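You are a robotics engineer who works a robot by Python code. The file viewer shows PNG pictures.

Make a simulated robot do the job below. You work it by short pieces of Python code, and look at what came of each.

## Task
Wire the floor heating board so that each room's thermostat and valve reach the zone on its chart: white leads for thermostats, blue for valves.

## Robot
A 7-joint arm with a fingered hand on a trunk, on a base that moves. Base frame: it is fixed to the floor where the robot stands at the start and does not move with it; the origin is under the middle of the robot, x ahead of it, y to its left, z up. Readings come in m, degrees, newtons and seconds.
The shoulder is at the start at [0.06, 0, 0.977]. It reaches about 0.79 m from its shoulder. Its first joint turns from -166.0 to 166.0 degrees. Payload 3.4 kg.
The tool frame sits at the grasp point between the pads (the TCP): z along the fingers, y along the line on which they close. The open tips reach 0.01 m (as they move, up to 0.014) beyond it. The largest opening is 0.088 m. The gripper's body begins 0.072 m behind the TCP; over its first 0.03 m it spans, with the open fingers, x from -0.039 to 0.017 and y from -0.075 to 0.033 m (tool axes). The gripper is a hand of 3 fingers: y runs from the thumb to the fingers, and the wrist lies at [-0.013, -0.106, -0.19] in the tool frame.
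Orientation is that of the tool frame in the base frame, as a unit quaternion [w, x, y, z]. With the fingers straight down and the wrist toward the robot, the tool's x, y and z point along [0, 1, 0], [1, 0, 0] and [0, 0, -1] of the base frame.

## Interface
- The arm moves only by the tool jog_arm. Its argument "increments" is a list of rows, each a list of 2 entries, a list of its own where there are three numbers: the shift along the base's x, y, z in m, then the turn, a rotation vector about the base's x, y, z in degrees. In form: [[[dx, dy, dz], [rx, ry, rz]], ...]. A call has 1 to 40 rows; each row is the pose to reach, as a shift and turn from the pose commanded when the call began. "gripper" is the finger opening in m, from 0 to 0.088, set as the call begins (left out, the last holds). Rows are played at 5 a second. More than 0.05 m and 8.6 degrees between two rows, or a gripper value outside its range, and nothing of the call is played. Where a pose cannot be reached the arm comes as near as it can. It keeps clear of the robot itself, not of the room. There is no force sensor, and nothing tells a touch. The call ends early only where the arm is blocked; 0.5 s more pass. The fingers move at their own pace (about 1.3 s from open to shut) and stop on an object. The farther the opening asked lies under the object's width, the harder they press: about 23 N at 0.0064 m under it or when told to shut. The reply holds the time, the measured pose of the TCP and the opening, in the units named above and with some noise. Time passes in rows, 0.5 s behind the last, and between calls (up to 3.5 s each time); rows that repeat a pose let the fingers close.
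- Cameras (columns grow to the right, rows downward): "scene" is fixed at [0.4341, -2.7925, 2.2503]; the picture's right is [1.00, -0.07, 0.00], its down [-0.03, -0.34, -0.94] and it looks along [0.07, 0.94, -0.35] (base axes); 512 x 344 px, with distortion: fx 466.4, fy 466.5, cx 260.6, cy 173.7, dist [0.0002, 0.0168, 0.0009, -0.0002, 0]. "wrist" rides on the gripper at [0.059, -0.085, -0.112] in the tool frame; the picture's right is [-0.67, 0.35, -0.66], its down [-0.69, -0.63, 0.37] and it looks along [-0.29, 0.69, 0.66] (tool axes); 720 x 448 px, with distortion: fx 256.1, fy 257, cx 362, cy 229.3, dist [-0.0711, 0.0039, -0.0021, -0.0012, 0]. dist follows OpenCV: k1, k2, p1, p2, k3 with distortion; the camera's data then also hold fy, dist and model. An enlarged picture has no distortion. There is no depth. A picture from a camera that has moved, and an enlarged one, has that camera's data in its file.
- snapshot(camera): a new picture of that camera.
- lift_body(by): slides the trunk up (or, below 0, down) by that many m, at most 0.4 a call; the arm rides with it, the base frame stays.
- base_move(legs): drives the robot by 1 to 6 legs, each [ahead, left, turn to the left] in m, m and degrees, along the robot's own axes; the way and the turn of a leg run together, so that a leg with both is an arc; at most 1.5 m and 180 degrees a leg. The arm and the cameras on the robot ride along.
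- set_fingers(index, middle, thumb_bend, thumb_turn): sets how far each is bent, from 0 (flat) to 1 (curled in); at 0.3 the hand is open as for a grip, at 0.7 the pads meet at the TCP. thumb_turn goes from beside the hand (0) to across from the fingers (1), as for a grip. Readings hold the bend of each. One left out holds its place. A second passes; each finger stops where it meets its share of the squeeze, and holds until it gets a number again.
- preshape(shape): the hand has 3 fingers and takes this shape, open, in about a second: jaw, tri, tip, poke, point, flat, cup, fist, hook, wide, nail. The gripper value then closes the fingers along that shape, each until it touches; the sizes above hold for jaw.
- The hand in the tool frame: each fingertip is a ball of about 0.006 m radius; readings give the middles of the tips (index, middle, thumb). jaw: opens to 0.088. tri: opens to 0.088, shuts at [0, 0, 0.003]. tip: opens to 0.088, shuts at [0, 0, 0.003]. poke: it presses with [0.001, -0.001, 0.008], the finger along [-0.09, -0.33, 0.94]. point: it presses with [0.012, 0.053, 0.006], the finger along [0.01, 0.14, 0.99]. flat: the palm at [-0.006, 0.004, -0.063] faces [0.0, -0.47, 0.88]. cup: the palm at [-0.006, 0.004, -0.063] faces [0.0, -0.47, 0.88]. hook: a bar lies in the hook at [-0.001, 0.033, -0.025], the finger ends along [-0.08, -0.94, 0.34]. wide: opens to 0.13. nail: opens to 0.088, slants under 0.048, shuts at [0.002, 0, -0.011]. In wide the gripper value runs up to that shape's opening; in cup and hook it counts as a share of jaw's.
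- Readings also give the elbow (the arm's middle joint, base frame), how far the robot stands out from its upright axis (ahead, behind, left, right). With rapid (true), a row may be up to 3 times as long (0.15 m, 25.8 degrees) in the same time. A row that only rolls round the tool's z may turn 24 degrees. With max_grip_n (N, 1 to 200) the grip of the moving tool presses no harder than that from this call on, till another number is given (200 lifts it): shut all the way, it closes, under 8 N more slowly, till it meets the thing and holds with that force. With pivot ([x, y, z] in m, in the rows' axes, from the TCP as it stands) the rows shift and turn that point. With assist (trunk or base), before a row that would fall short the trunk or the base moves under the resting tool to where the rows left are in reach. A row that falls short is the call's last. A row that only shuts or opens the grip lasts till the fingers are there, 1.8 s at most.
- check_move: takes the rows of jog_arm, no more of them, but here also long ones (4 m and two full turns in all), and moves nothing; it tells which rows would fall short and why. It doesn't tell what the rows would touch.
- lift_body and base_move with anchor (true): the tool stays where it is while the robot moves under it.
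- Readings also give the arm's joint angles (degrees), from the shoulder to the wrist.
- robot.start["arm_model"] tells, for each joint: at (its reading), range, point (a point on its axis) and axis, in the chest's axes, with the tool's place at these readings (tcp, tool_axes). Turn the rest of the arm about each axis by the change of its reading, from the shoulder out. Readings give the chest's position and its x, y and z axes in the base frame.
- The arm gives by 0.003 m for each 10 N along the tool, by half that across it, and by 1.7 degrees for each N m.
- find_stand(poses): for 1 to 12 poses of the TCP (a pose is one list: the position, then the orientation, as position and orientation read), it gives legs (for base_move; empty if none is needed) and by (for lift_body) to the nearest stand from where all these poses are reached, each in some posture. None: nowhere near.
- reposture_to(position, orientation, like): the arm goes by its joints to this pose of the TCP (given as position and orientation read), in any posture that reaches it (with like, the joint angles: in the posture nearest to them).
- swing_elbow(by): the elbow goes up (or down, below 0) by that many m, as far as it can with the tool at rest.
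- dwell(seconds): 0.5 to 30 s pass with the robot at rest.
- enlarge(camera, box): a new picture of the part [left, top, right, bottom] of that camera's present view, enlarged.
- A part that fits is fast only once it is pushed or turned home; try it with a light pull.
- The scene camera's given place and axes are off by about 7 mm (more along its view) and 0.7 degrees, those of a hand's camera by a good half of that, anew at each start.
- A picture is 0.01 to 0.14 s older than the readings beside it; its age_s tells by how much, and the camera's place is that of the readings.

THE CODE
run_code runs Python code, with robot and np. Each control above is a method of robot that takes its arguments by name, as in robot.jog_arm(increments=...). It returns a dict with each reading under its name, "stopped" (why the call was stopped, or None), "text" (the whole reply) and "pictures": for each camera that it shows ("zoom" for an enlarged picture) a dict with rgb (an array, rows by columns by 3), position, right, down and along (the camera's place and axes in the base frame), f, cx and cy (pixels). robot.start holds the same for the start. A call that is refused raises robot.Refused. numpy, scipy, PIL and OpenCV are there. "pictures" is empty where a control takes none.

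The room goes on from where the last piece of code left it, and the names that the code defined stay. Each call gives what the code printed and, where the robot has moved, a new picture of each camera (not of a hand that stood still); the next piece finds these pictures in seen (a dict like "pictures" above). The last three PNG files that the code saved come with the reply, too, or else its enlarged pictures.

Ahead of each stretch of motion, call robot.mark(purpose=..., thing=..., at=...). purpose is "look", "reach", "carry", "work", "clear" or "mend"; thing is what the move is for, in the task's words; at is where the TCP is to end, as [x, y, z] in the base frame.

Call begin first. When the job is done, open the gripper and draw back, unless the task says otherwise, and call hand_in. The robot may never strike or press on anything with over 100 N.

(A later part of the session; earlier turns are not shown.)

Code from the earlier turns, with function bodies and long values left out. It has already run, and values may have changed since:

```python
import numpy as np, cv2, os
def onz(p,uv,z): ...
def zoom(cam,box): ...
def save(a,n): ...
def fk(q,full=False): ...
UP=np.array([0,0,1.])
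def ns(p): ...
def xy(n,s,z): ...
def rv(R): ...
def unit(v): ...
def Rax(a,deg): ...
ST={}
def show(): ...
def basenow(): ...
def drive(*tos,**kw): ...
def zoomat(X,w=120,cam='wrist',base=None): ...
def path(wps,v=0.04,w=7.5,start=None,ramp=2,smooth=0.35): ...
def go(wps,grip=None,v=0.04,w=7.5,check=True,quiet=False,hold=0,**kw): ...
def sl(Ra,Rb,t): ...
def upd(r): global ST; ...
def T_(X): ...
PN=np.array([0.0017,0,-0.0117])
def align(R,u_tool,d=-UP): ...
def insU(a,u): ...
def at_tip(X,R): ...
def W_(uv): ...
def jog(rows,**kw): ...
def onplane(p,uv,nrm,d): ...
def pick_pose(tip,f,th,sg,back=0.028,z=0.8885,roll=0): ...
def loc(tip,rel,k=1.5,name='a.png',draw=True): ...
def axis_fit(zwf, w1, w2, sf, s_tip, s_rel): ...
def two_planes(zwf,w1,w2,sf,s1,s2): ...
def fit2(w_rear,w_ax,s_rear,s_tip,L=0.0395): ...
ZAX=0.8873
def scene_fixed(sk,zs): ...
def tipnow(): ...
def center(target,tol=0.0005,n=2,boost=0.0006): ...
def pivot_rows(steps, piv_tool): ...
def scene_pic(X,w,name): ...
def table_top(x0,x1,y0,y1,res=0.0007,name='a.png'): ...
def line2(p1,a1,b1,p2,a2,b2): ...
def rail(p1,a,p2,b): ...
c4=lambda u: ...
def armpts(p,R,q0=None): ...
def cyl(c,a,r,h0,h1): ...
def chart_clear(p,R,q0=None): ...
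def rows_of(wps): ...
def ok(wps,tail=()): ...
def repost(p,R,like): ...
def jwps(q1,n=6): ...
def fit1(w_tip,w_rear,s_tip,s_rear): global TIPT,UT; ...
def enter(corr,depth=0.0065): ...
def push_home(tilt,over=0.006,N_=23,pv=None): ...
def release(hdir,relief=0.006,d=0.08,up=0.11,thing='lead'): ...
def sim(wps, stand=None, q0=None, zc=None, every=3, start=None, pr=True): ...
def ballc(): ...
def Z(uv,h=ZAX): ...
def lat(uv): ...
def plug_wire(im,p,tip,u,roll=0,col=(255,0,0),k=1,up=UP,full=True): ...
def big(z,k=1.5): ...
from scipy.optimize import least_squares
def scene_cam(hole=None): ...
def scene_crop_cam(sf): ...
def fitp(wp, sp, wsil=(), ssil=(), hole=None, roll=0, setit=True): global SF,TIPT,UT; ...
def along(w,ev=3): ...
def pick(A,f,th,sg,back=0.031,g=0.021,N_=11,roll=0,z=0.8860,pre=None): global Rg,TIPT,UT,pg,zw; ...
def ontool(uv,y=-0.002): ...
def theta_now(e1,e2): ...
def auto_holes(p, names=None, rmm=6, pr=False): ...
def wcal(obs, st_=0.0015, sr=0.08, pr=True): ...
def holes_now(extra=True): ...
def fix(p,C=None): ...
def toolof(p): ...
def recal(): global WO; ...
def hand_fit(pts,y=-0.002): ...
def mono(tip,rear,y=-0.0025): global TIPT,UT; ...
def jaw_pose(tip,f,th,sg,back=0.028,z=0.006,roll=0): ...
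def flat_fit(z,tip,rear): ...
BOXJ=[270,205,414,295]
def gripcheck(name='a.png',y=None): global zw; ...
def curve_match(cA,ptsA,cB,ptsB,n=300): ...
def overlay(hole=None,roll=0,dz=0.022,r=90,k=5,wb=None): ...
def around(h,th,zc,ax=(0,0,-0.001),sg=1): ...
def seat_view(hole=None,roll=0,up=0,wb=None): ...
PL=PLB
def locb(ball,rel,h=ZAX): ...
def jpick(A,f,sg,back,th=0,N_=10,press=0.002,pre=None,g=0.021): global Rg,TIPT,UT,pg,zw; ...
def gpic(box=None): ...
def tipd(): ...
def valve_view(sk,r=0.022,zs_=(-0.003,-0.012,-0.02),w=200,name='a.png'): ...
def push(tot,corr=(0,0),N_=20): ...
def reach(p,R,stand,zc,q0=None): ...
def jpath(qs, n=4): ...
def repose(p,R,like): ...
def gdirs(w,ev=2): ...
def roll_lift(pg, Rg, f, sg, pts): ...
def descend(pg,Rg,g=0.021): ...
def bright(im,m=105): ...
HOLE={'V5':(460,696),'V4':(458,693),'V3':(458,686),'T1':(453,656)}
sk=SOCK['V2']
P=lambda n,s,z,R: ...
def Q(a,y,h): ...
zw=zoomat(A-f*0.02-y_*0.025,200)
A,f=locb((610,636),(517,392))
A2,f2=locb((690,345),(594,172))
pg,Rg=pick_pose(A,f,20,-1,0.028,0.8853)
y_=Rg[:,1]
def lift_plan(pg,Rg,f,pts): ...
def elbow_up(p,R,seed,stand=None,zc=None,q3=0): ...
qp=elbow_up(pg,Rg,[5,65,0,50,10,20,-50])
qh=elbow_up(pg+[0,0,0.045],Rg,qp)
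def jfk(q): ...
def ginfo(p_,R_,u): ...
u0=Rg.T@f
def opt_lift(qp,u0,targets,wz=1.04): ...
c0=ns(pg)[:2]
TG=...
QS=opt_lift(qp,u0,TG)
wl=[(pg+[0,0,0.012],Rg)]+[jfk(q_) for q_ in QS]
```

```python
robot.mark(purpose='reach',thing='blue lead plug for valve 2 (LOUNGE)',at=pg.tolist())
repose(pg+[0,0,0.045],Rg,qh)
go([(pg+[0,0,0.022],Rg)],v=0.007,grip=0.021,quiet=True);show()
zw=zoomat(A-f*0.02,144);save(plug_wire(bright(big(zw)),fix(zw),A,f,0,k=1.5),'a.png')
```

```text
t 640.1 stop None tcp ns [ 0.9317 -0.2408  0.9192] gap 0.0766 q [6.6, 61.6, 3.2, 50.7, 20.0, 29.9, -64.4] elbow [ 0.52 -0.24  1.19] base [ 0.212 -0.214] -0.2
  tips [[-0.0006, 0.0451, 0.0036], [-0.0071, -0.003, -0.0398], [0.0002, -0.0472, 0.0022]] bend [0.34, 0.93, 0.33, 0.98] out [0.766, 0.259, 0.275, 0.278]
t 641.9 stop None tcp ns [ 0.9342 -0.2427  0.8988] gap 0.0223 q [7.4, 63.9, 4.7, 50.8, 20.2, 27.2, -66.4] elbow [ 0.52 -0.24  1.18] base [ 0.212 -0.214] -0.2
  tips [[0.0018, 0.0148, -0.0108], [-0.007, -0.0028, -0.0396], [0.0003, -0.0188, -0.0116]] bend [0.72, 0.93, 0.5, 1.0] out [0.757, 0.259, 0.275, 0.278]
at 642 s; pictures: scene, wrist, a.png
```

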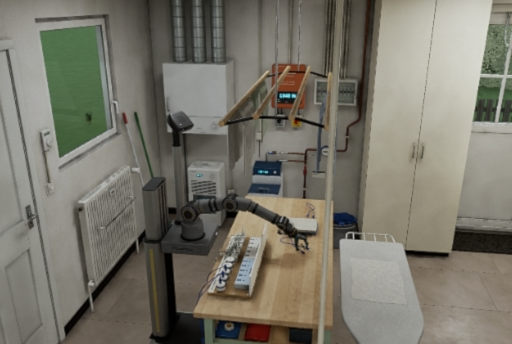

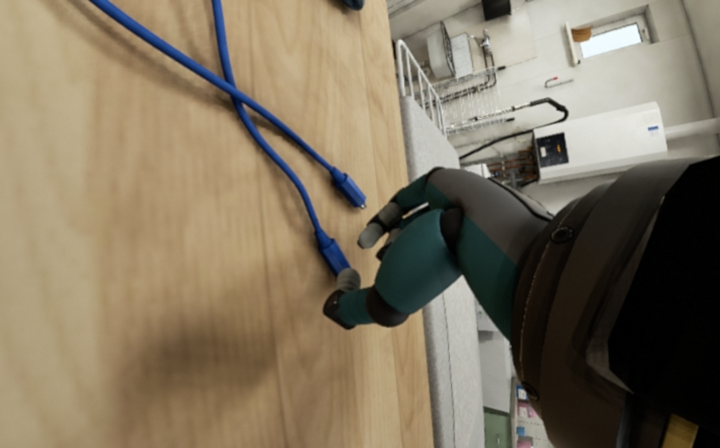

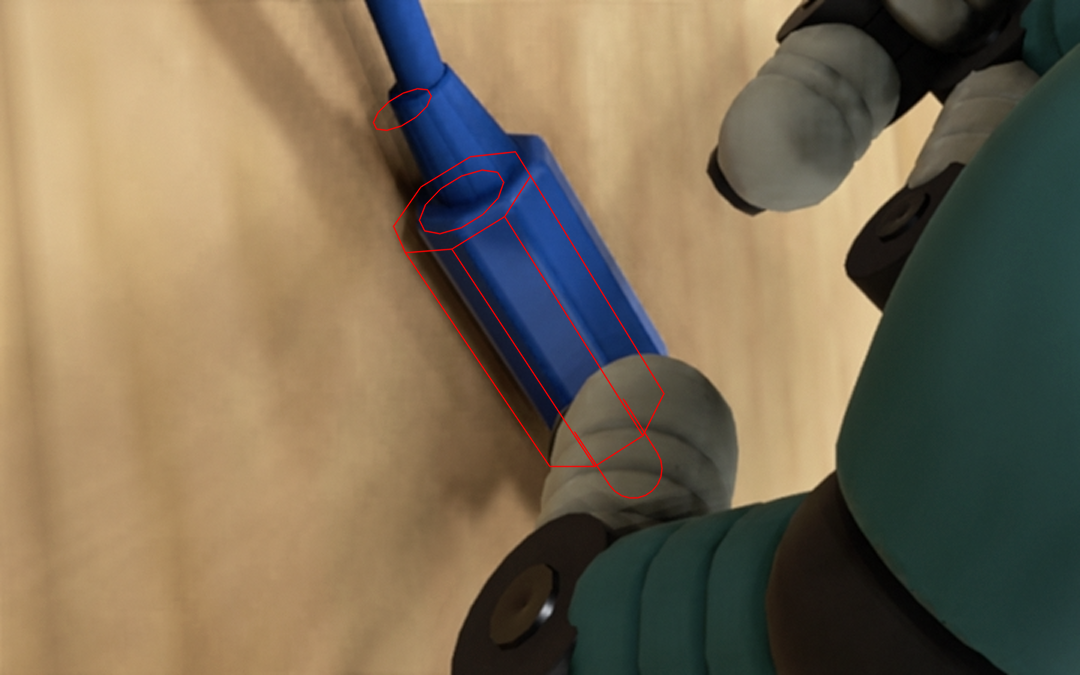

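```python
d=onz(fix(zw),W_((418,85)),ZAX)-(A-f*0.0458);A=A+d;print(ns(d)*1e3)
pg,Rg=pick_pose(A+y_*0.0015,f,20,-1,0.028,0.8853);descend(pg,Rg)
e=T_(A-f*0.028);zw=zoom('wrist',BOXJ);save(plug_wire(bright(big(zw)),fix(zw),A,f,0,k=1.5),'b.png')
assert abs(e[1]+1.5)<3.5 and abs(e[2]+11.3)<2
def close_nail(N_=10):
    upd(robot.jog_arm(increments=[[[0,0,-0.0005],[0,0,0]],[[0,0,0.0008],[0,0,0]]],gripper=0.0,max_grip_n=N_));show();print(tipd(),T_(A-f*0.028))
close_nail(10)
UT=ST['R'].T@f;TIPT=np.array([0.002,-0.0012,-0.0113])+UT*0.028
zw=zoom('wrist',BOXJ);ST['p'],ST['R']=toolof(zw);save(plug_wire(bright(big(zw)),fix(zw),tipnow(),ST['R']@UT,0,k=1.5),'a.png')
```

```text
[2.2357 1.8407 0.    ]
t 643.1 stop None tcp ns [ 0.9358 -0.2395  0.8764] gap 0.0201 q [7.1, 67.5, 5.0, 48.4, 20.1, 25.8, -66.6] elbow [ 0.52 -0.24  1.16] base [ 0.212 -0.214] -0.2
  tips [[0.002, 0.0162, -0.0107], [-0.0067, -0.0031, -0.0387], [0.0014, -0.0167, -0.0109]] bend [0.71, 0.93, 0.5, 1.0] out [0.76, 0.259, 0.275, 0.278]
err [-0.6 -0.6  1.6] pinch z 0.8868284704157772 plug in tool [  1.6  -0.6 -12.2]
t 644.2 stop None tcp ns [ 0.9368 -0.2385  0.8757] gap 0.0121 q [7.1, 67.5, 5.1, 48.5, 20.2, 25.9, -66.7] elbow [ 0.52 -0.24  1.16] base [ 0.212 -0.214] -0.2
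  tips [[0.0029, 0.0109, -0.0123], [-0.0068, -0.0027, -0.0404], [0.0025, -0.0129, -0.0118]] bend [0.74, 0.94, 0.5, 1.0] out [0.757, 0.259, 0.275, 0.278]
23.8 [  1.2  -2.  -12.8]
at 644 s; pictures: scene, wrist, b.png, a.png
```

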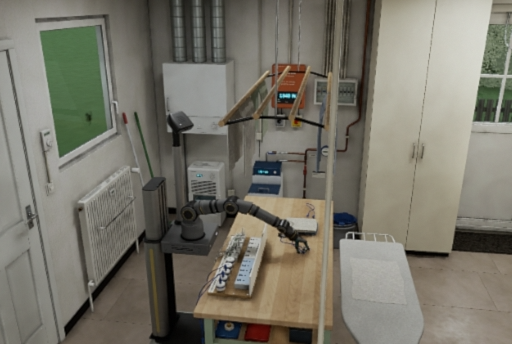

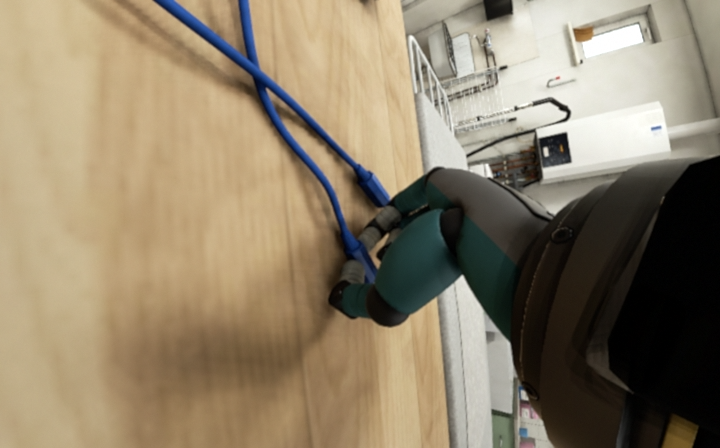

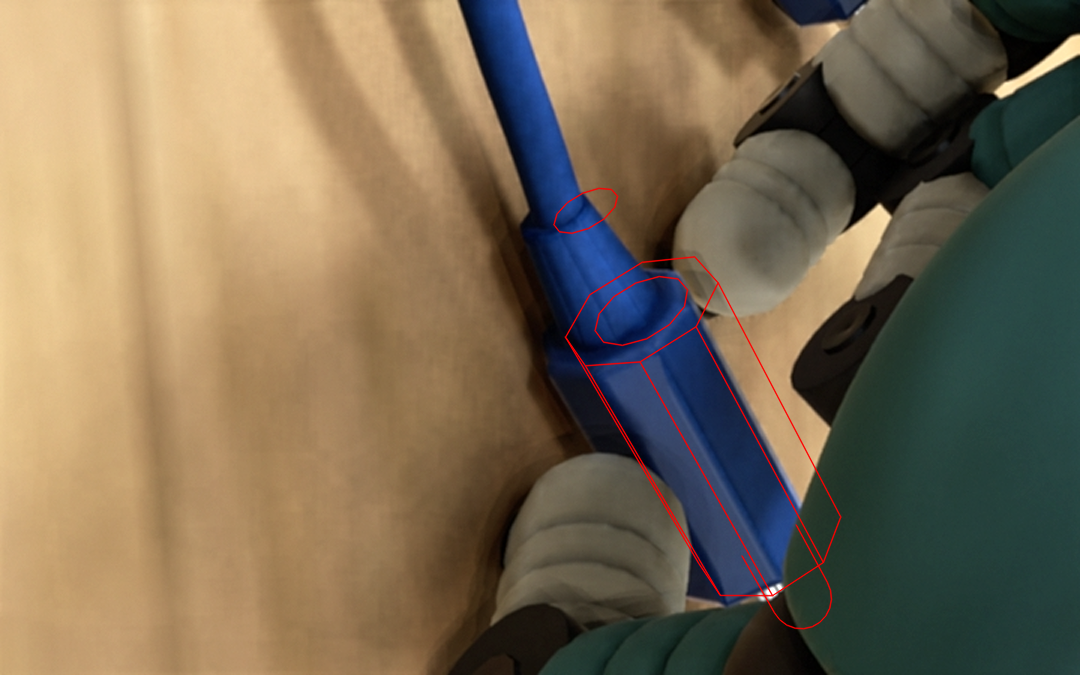

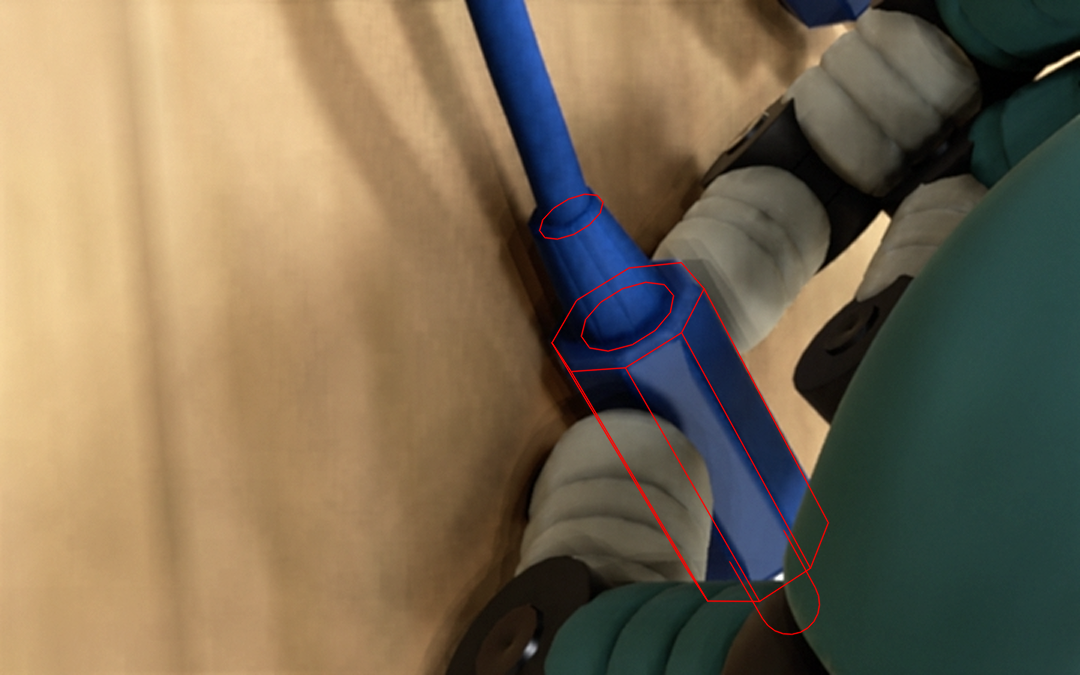

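```python
pg=ST['p'].copy();Rg=ST['R'].copy();g0=gpic(BOXJ)
wl=[(pg+[0,0,0.012],Rg)]+[jfk(q_) for q_ in QS]
rows=[[[0,0,0.0012],[0,0,0]]]*2+path(wl,w=8.3,v=0.042)
t=robot.check_move(increments=rows)['text'];assert t.startswith('every'),t
ql=sim(wl,pr=False);print(ql.round());assert ql[5]<-50 and abs(ql[2])<40
robot.mark(purpose='carry',thing='blue lead plug to valve 2 (LOUNGE) socket',at=(sk+[0,0,0.03]).tolist())
upd(robot.jog_arm(increments=rows));show();g1=gpic(BOXJ);save(np.hstack([g0,g1]),'c.png');print(tipd())
Ri=insU(5,UT);ph=at_tip(sk+[0,0,0.010],Ri)
sim([(xy(0.39,-0.52,1.36),sl(ST['R'],Ri,0.2)),(xy(0.38,-0.53,1.2),sl(ST['R'],Ri,0.5)),(xy(0.43,-0.52,1.07),sl(ST['R'],Ri,0.8)),(ph+[0,0,0.04],Ri),(ph,Ri)],stand=(-0.13,-0.47,0))
```

```text
[-21.  39.   1.  36.  72. -77. -63.]
t 650.4 stop None tcp ns [ 0.8489 -0.2096  1.4498] gap 0.0084 q [-19.3, 38.4, 4.1, 36.0, 70.2, -77.4, -63.6] elbow [ 0.45 -0.15  1.27] base [ 0.212 -0.214] -0.2
  tips [[0.0025, 0.0088, -0.0114], [-0.0068, -0.0018, -0.0483], [0.0018, -0.0128, -0.0108]] bend [0.74, 1.0, 0.5, 1.0] out [0.643, 0.259, 0.275, 0.278]
21.6
0 [-19.  32.   4.  46.  70. -79. -59.] err 0.000 elb [ 0.09 -0.41  1.29] wr [ 0.37 -0.3   1.39]
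3 [-16.   6.   5.  89.  74. -82. -40.] err 0.000 elb [-0.01 -0.45  1.35] wr [ 0.28 -0.34  1.36]
6 [-15.  -2.   4. 112.  79. -80. -17.] err 0.000 elb [-0.04 -0.46  1.35] wr [ 0.24 -0.36  1.28]
9 [-15.   3.   3. 125.  80. -75.   8.] err 0.000 elb [-0.02 -0.46  1.35] wr [ 0.23 -0.37  1.19]
12 [-13.  20.   3. 120.  75. -67.  29.] err 0.000 elb [ 0.05 -0.44  1.33] wr [ 0.26 -0.38  1.11]
15 [ -9.  40.   2.  94.  75. -57.  28.] err 0.000 elb [ 0.12 -0.44  1.27] wr [ 0.36 -0.39  1.08]
18 [ -8.  52.   2.  86.  72. -55.  35.] err 0.000 elb [ 0.15 -0.44  1.23] wr [ 0.39 -0.39  1.02]
at 650 s; pictures: scene, wrist, c.png
```

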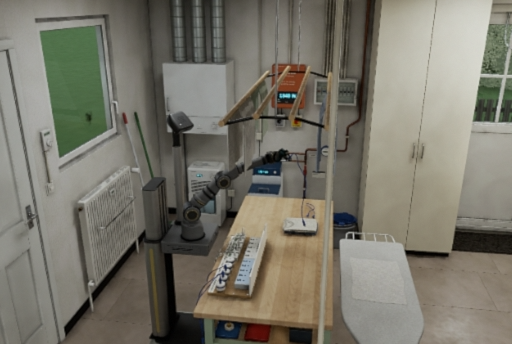

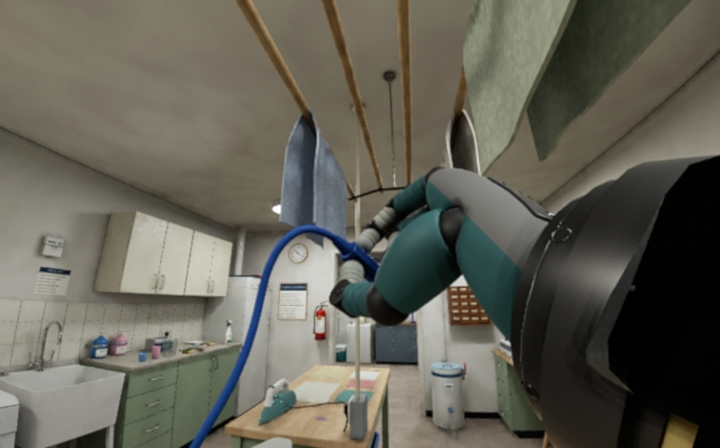

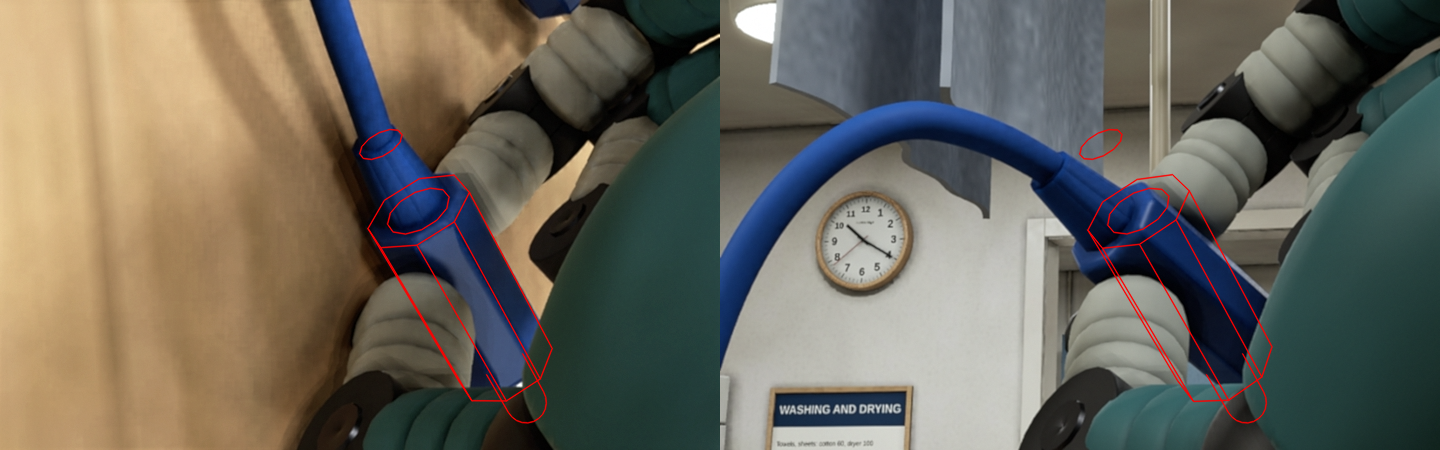

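```python
def setu(th,c,sg=-1):
    global UT,TIPT
    t=np.radians(th);UT=np.array([sg*np.cos(t),0,np.sin(t)]);TIPT=np.array(c)*1e-3+UT*0.028
setu(3,(2,-2,-10.2))
drive((-0.13,-0.47,0));g1=gpic(BOXJ);save(g1,'c.png')
assert tipd()>17 and not ST['stopped']
Ri=insU(3,UT);ph=at_tip(sk+[0,0,0.012],Ri);R_=ST['R']
go([(xy(0.39,-0.52,1.38),sl(R_,Ri,0.2)),(xy(0.38,-0.53,1.2),sl(R_,Ri,0.55)),(xy(0.43,-0.525,1.07),sl(R_,Ri,0.85)),(ph+[0,0,0.04],Ri),(ph,Ri)])
recal();overlay(wb=BOXJ)
```

```text
t 656.6 stop None tcp ns [ 0.5035 -0.4588  1.449 ] gap 0.0076 q [-19.3, 38.4, 4.1, 36.0, 70.2, -77.4, -63.6] elbow [ 0.1  -0.4   1.27] base [-0.135 -0.47 ] 0.2
  tips [[0.0031, 0.009, -0.0095], [-0.0074, -0.002, -0.046], [0.002, -0.012, -0.0114]] bend [0.74, 0.99, 0.5, 1.0] out [0.643, 0.27, 0.277, 0.277]
t 661.3 stop None tcp ns [ 0.5597 -0.5162  0.9762] gap 0.0067 q [-7.3, 58.0, 1.2, 85.3, 55.5, -65.4, 58.1] elbow [ 0.17 -0.44  1.2 ] base [-0.135 -0.469] 0.2
  tips [[0.0033, 0.0084, -0.01], [-0.0074, -0.0018, -0.049], [0.0024, -0.0123, -0.0113]] bend [0.74, 1.0, 0.5, 1.0] out [0.689, 0.27, 0.277, 0.277]
  err mm [0.9 0.1 0.8] deg [-0.24 -0.25 -0.16] rows 19
wcal ['V1', 'ZV1', 'ZV2'] shift [ 0.4  -0.55 -0.98] sd [0.56 0.23 0.42] rot [0.01 0.02 0.02] rms mm 0.05
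WO [ 0.4  -0.55 -0.98] 3
sock in wrist pic [964.4699 713.3299] in scene pic [456.8558 681.7818]
tip-sock [ 1.4 -0.6 11.8] u [ 0.0043 -0.0031 -1.    ]
at 662 s; pictures: scene, wrist, c.png, a.png, b.png
```

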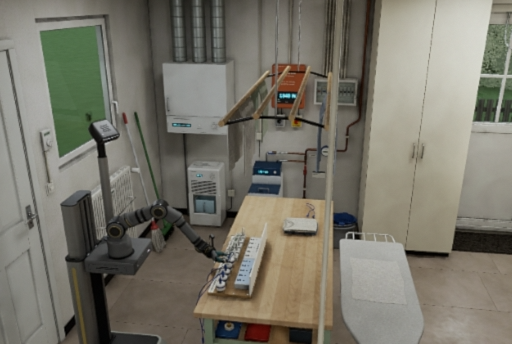

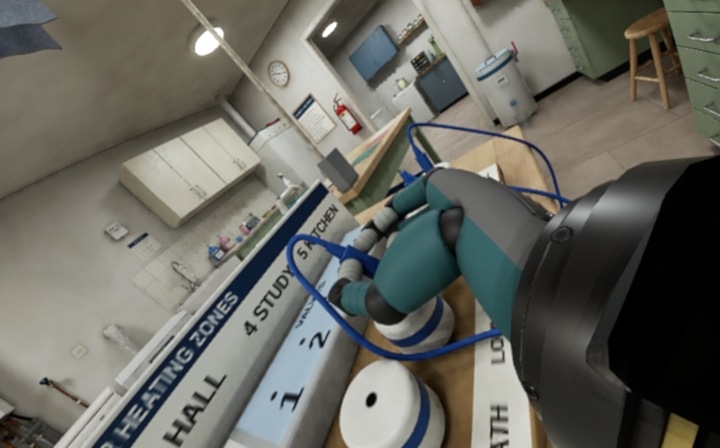

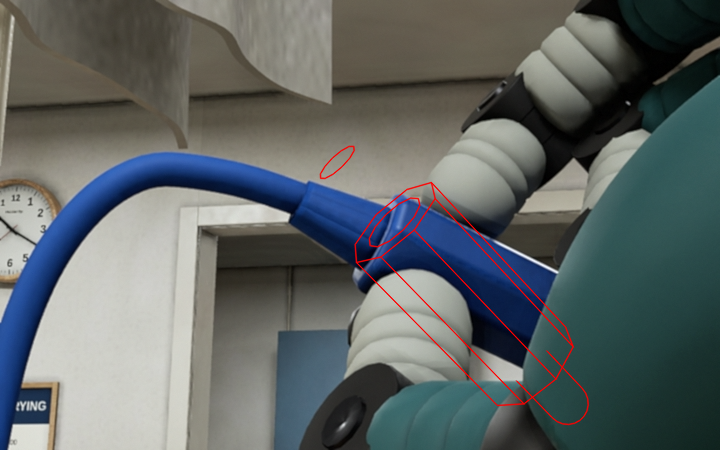

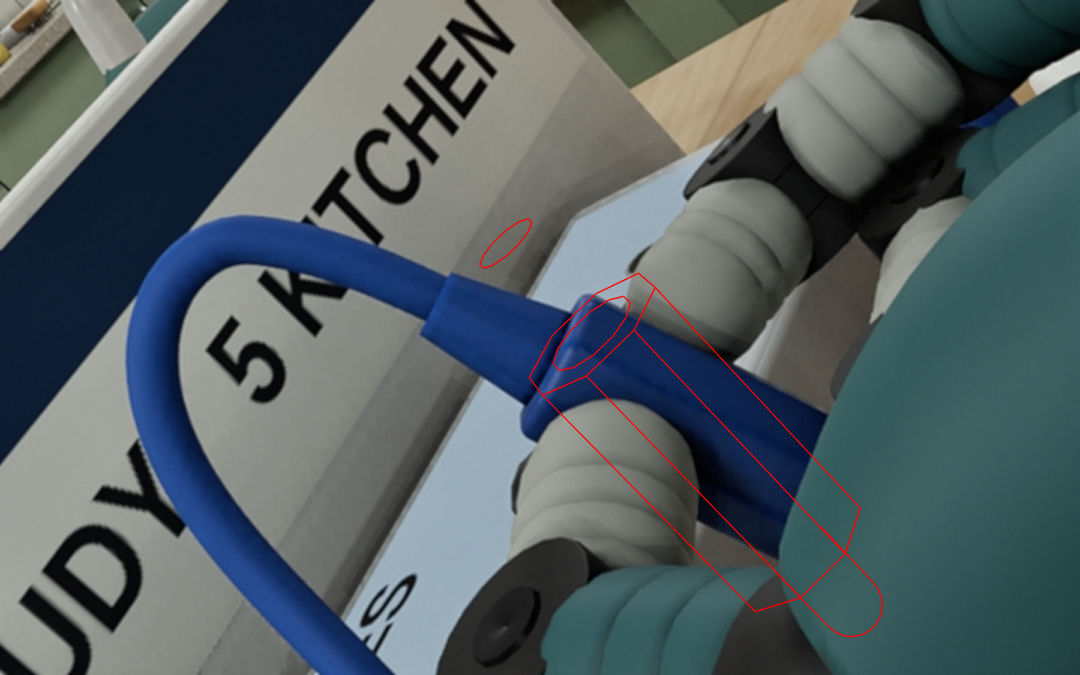

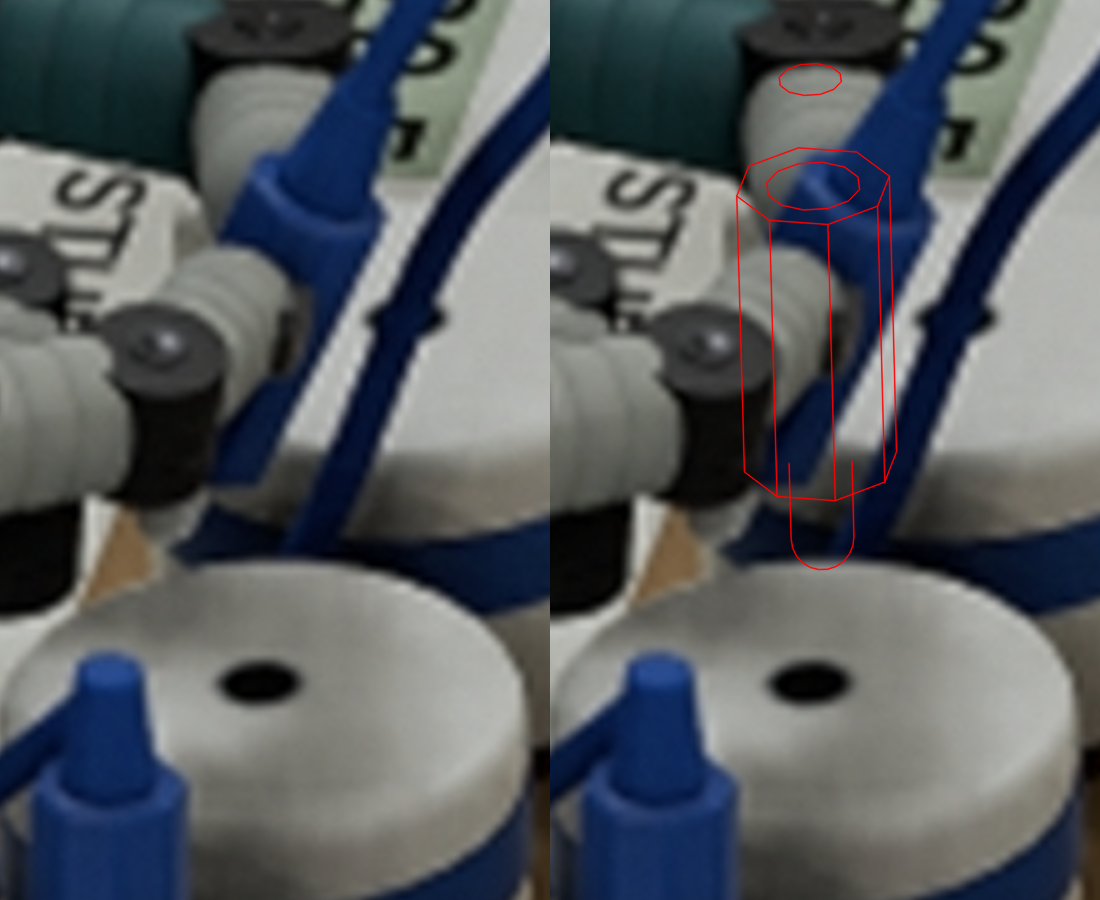

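```python
HOLE['V2']=(459,682)
T,u=fitp(dict(rel=(438,305),rear=(549,368)),dict(ball=(366,513),rear=(517,193),rel=(570,100)),wsil=[[(740,366),(822,409),(705,524),(776,557)]],hole=HOLE['V2'])
assert abs((T-sk)[2]-0.013)<0.005 and np.linalg.norm((T-sk)[:2])<0.016
ca=cv2.imread('a.png')[:,:,::-1];save(ca,'c.png')
bc=T-u*PL['rp'];d=sk+[0,0,PL['rp']+0.002]-bc;print(ns(d)*1e3)
go([(ST['p']+d*[0.8,0.8,0.4],ST['R']),(ST['p']+d,ST['R'])],v=0.008)
recal();overlay(hole=HOLE['V2'],wb=BOXJ);print('ball-sock',ns(tipnow()-ST['R']@UT*PL['rp']-sk)*1e3)
```

```text
res [ 0.   0.1 -1.8  0.1  3.7  0.8 -0.5 -0.4  1.6 -0.9 -1.1  1.6 -1.   0.1 -0.7  0. ]
u ns [-0.4047 -0.0833 -0.9106] u tool [-0.929   0.1028 -0.3555] th -20.9 tip tool [-23.9   0.9 -18.4] tip-sock [-8.3 -2.9 14.3] sd [0.21 0.2  0.17]
[  7.2272   2.7011 -12.0913]
t 666.3 stop None tcp ns [ 0.5673 -0.5134  0.9618] gap 0.0072 q [-7.4, 61.4, 1.3, 81.5, 55.8, -65.3, 57.5] elbow [ 0.17 -0.44  1.19] base [-0.135 -0.469] 0.2
  tips [[0.0033, 0.0084, -0.01], [-0.0074, -0.0029, -0.0475], [0.0024, -0.0123, -0.0113]] bend [0.74, 0.99, 0.5, 1.0] out [0.696, 0.27, 0.277, 0.277]
  err mm [-0.   0.7 -1.3] deg [ 0.09 -0.01  0.01] rows 4
wcal ['V1', 'ZV1', 'ZV2', 'ZV5'] shift [ 0.25 -0.15  0.82] sd [0.33 0.18 0.25] rot [-0.03  0.01  0.04] rms mm 0.05
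WO [ 0.65 -0.7  -0.17] 4
sock in wrist pic [953.1143 569.5938] in scene pic [456.8558 681.7818]
tip-sock [-0.9  0.2  1.7] u [-0.4047 -0.0819 -0.9108]
ball-sock [0.1519 0.3691 4.0622]
at 666 s; pictures: scene, wrist, c.png, a.png, b.png
```

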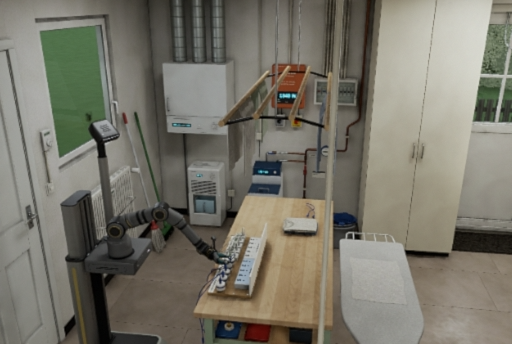

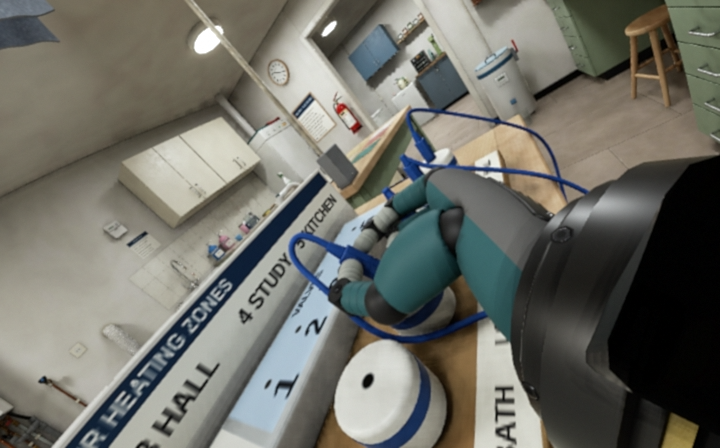

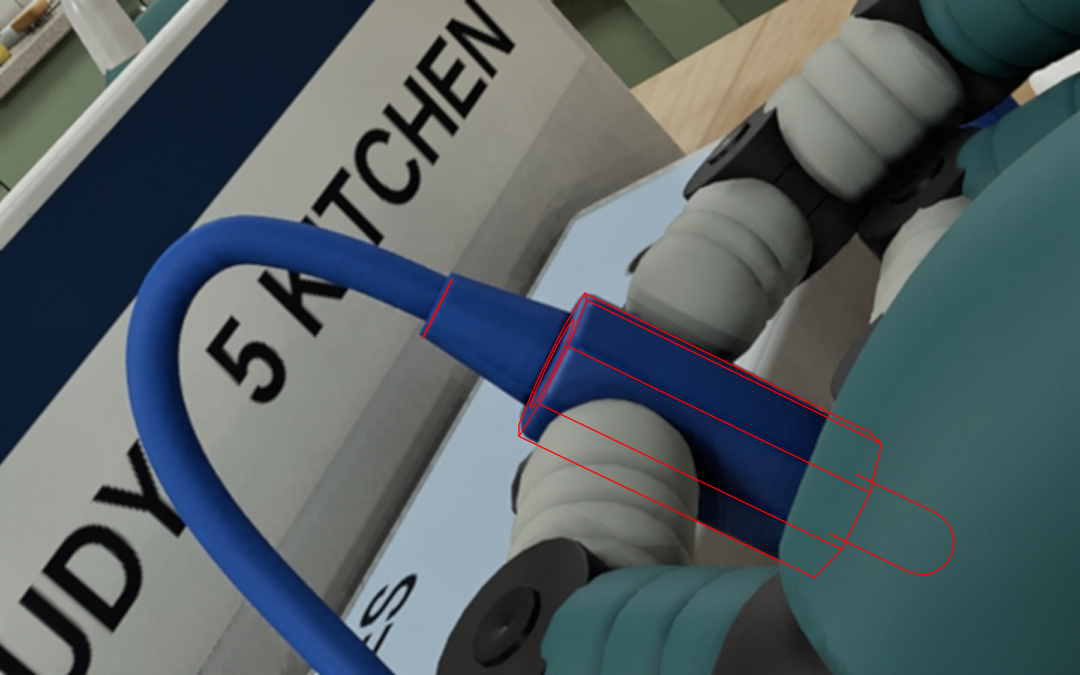

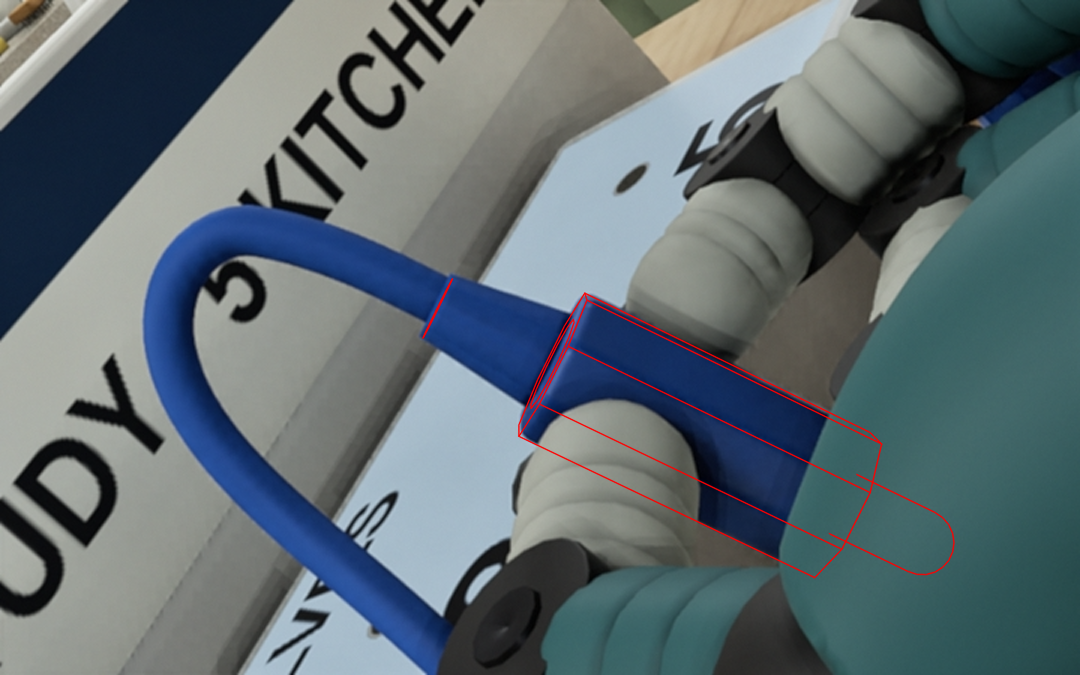

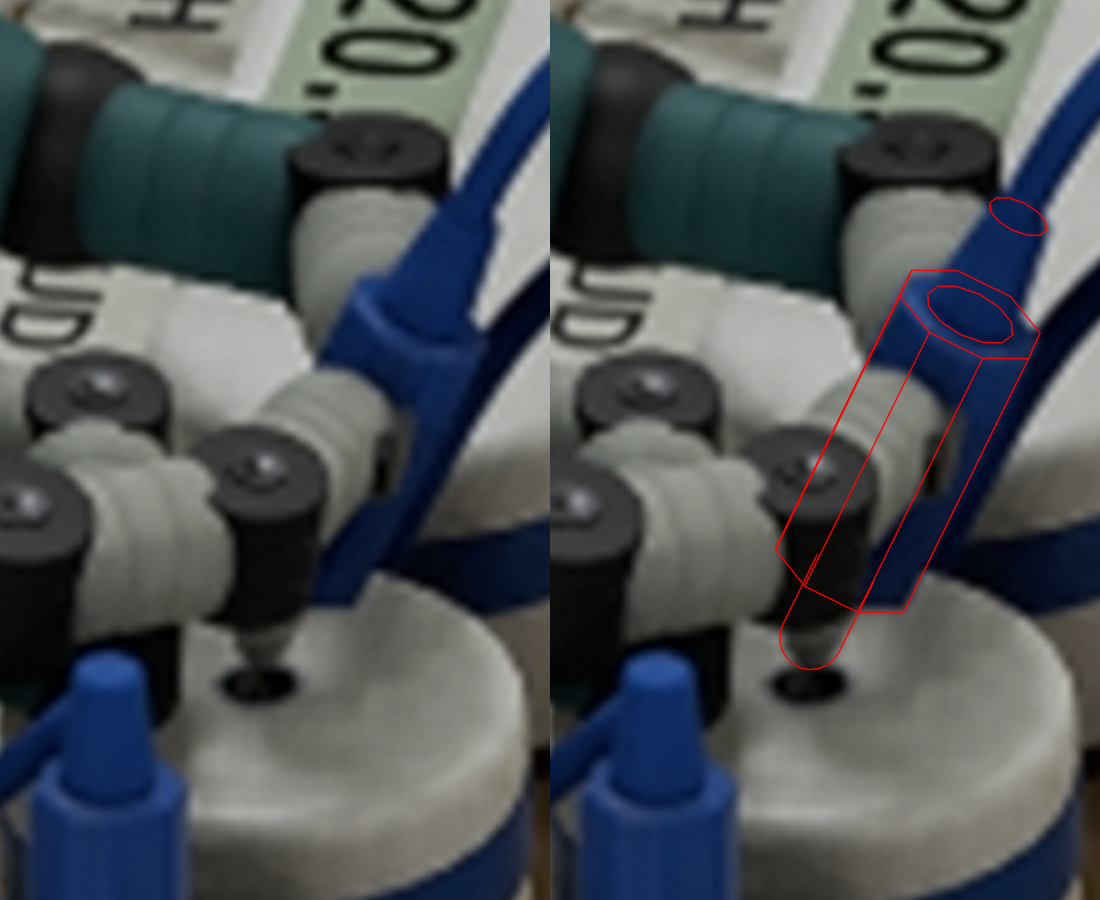

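```python
robot.mark(purpose='work',thing='blue plug into valve 2 (LOUNGE) socket',at=(sk+[0,0,0.02]).tolist())
def right_rows(th_end,ballz=(-0.0002,-0.0018),corr=(0,0),n=4):
    L=(0.003-TIPT[0])/(-UT[0]);c=TIPT-UT*L;Lb=L-PL['rp'];t=np.radians(th_end)
    ut=unit([np.sign(UT[0])*np.cos(t),UT[1],np.sin(t)]);R0_=ST['R'];Rt=align(R0_,ut);u0=R0_@UT;p0=ST['p']
    b0=tipnow()-u0*PL['rp'];off=xy(corr[0],corr[1],0)*1e-3;out=[]
    def row(b,u,R_): return [(b-u*Lb-R_@c-p0).tolist(),np.degrees(rv(R_@R0_.T)).tolist()]
    out.append(row(sk+off+[0,0,((b0-sk)[2]+ballz[0])/2],u0,R0_));out.append(row(sk+off+[0,0,ballz[0]],u0,R0_))
    for k in range(1,n+1):
        s_=k/n;out.append(row(sk+off+[0,0,ballz[0]+(ballz[1]-ballz[0])*s_],unit(u0*(1-s_)-UP*s_),sl(R0_,Rt,s_)))
    return out,ut,c+ut*L
rows,ut,tt=right_rows(6,ballz=(-0.0006,-0.003));print(np.array([np.r_[ns(r_[0])*1e3,ns(r_[1])] for r_ in rows]).round(1))
upd(robot.jog_arm(increments=rows));show();UT,TIPT=ut,tt
recal();overlay(hole=HOLE['V2'],wb=BOXJ)
```

```text
[[ -0.2  -0.4  -2.3   0.    0.    0. ]
 [ -0.2  -0.4  -4.7   0.    0.    0. ]
 [ -2.7  -0.8  -4.4   1.5   0.7   0. ]
 [ -5.5  -1.2  -4.4   3.1   1.5   0. ]
 [ -8.3  -1.7  -4.7   4.6   2.2   0. ]
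 [-11.   -2.1  -5.3   6.1   2.9   0. ]]
t 668.2 stop None tcp ns [ 0.5573 -0.5172  0.9578] gap 0.0071 q [-5.5, 56.9, 3.5, 86.7, 57.5, -61.1, 58.8] elbow [ 0.17 -0.44  1.2 ] base [-0.135 -0.469] 0.2
  tips [[0.0021, 0.0088, -0.0103], [-0.007, -0.003, -0.0479], [0.0024, -0.0123, -0.0113]] bend [0.74, 1.0, 0.5, 1.0] out [0.686, 0.27, 0.277, 0.277]
wcal ['V1', 'ZV1', 'ZV4', 'ZV2', 'ZV3', 'ZV5'] shift [-0.43  0.74 -0.4 ] sd [0.3  0.16 0.24] rot [-0.05  0.01  0.07] rms mm 0.05
WO [ 0.22  0.03 -0.57] 6
sock in wrist pic [810.4332 572.5816] in scene pic [456.8558 681.7818]
tip-sock [ 0.4 -0.5 -5.4] u [-0.0014  0.0003 -1.    ]
at 668 s; pictures: scene, wrist, a.png, b.png
```

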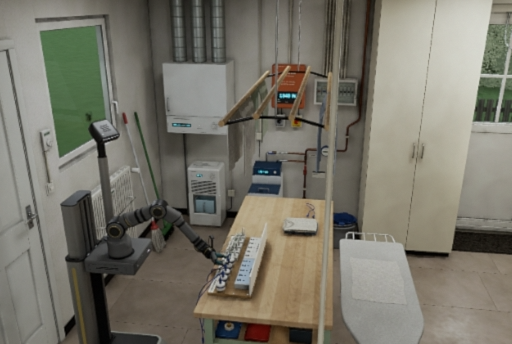

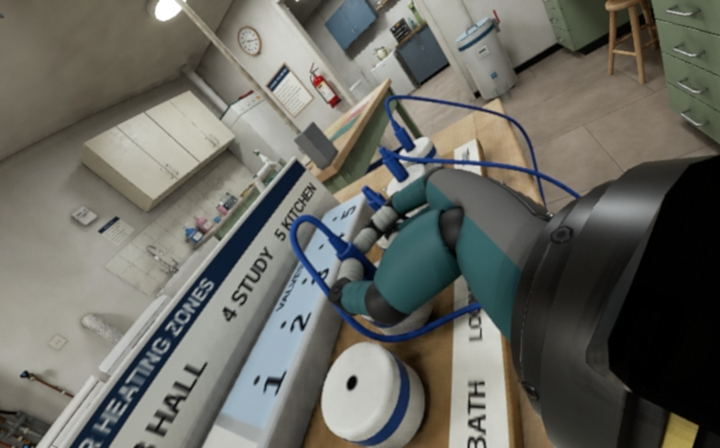

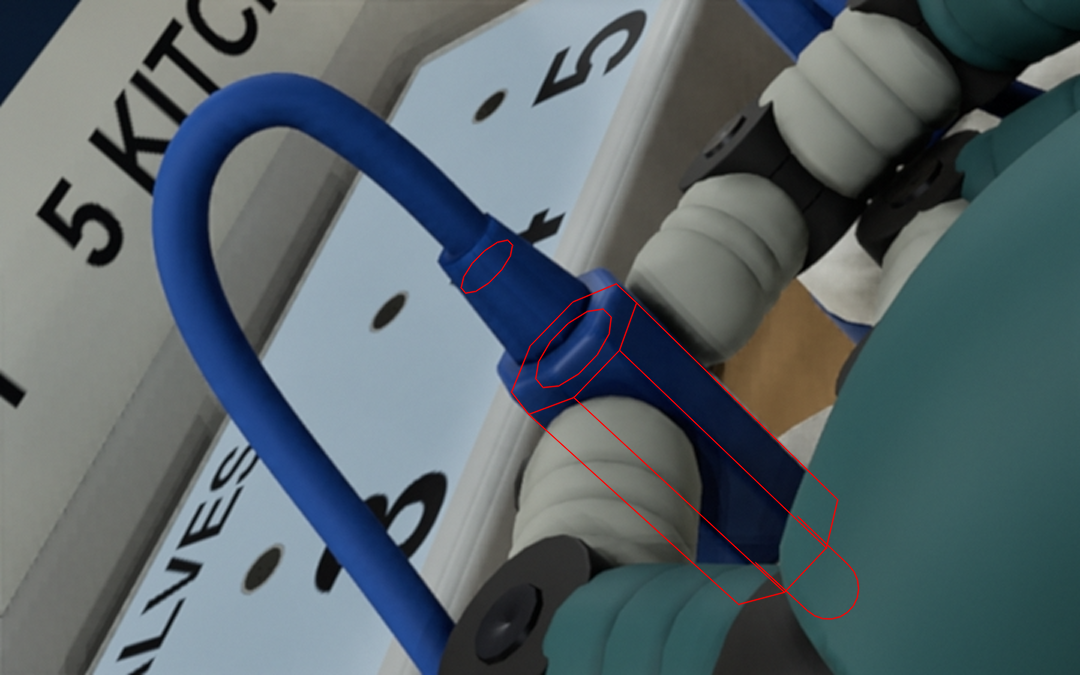

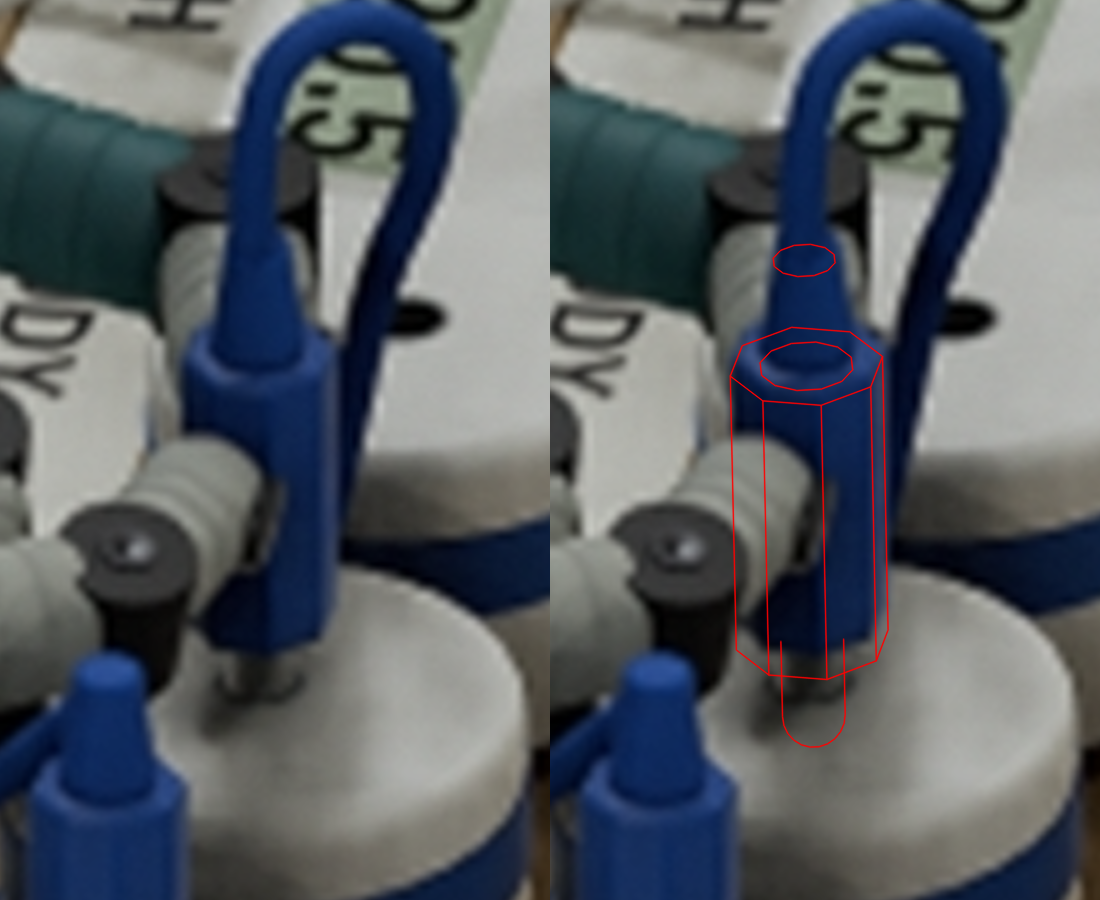

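```python
def push(tot,corr=(0,0),N_=20,tilt=0,pv=np.array([0.003,-0.0015,-0.0095])):
    p1=ST['p']+ST['R']@pv;c=xy(corr[0],corr[1],0)*1e-3;ax=unit(np.cross(UP,ST['R'][:,2]))*tilt
    steps=[(c*0.6+[0,0,-0.001],ax*0.3),(c+[0,0,-tot*0.3],ax*0.7),(c+[0,0,-tot*0.6],ax),(c+[0,0,-tot*0.85],ax),(c+[0,0,-tot],ax)]
    upd(robot.jog_arm(increments=pivot_rows(steps,pv),gripper=0.0,max_grip_n=N_));show();print('moved',(ns(ST['p']+ST['R']@pv-p1)*1e3).round(1))
push(0.013,(0.3,-0.3),tilt=6)
recal();seat_view(hole=HOLE['V2'],wb=BOXJ)
```

```text
t 669.6 stop None tcp ns [ 0.5555 -0.519   0.9487] gap 0.006 q [-4.7, 55.8, 4.3, 86.5, 61.4, -57.5, 51.8] elbow [ 0.16 -0.45  1.21] base [-0.135 -0.469] 0.2
  tips [[0.0028, 0.0081, -0.0102], [-0.0067, -0.0022, -0.0489], [0.0047, -0.0109, -0.0111]] bend [0.74, 1.0, 0.5, 1.0] out [0.686, 0.27, 0.277, 0.277]
moved [-1.  -2.6 -7.8]
wcal ['V1', 'ZV1', 'ZV2', 'ZV3', 'ZV4'] shift [0.4  0.87 0.45] sd [0.33 0.18 0.27] rot [-0.03  0.01  0.06] rms mm 0.05
WO [ 0.61  0.9  -0.12] 5
sock in wrist pic [730.268  542.0834] in scene pic [456.8558 681.7818]
at 670 s; pictures: scene, wrist, a.png, b.png
```

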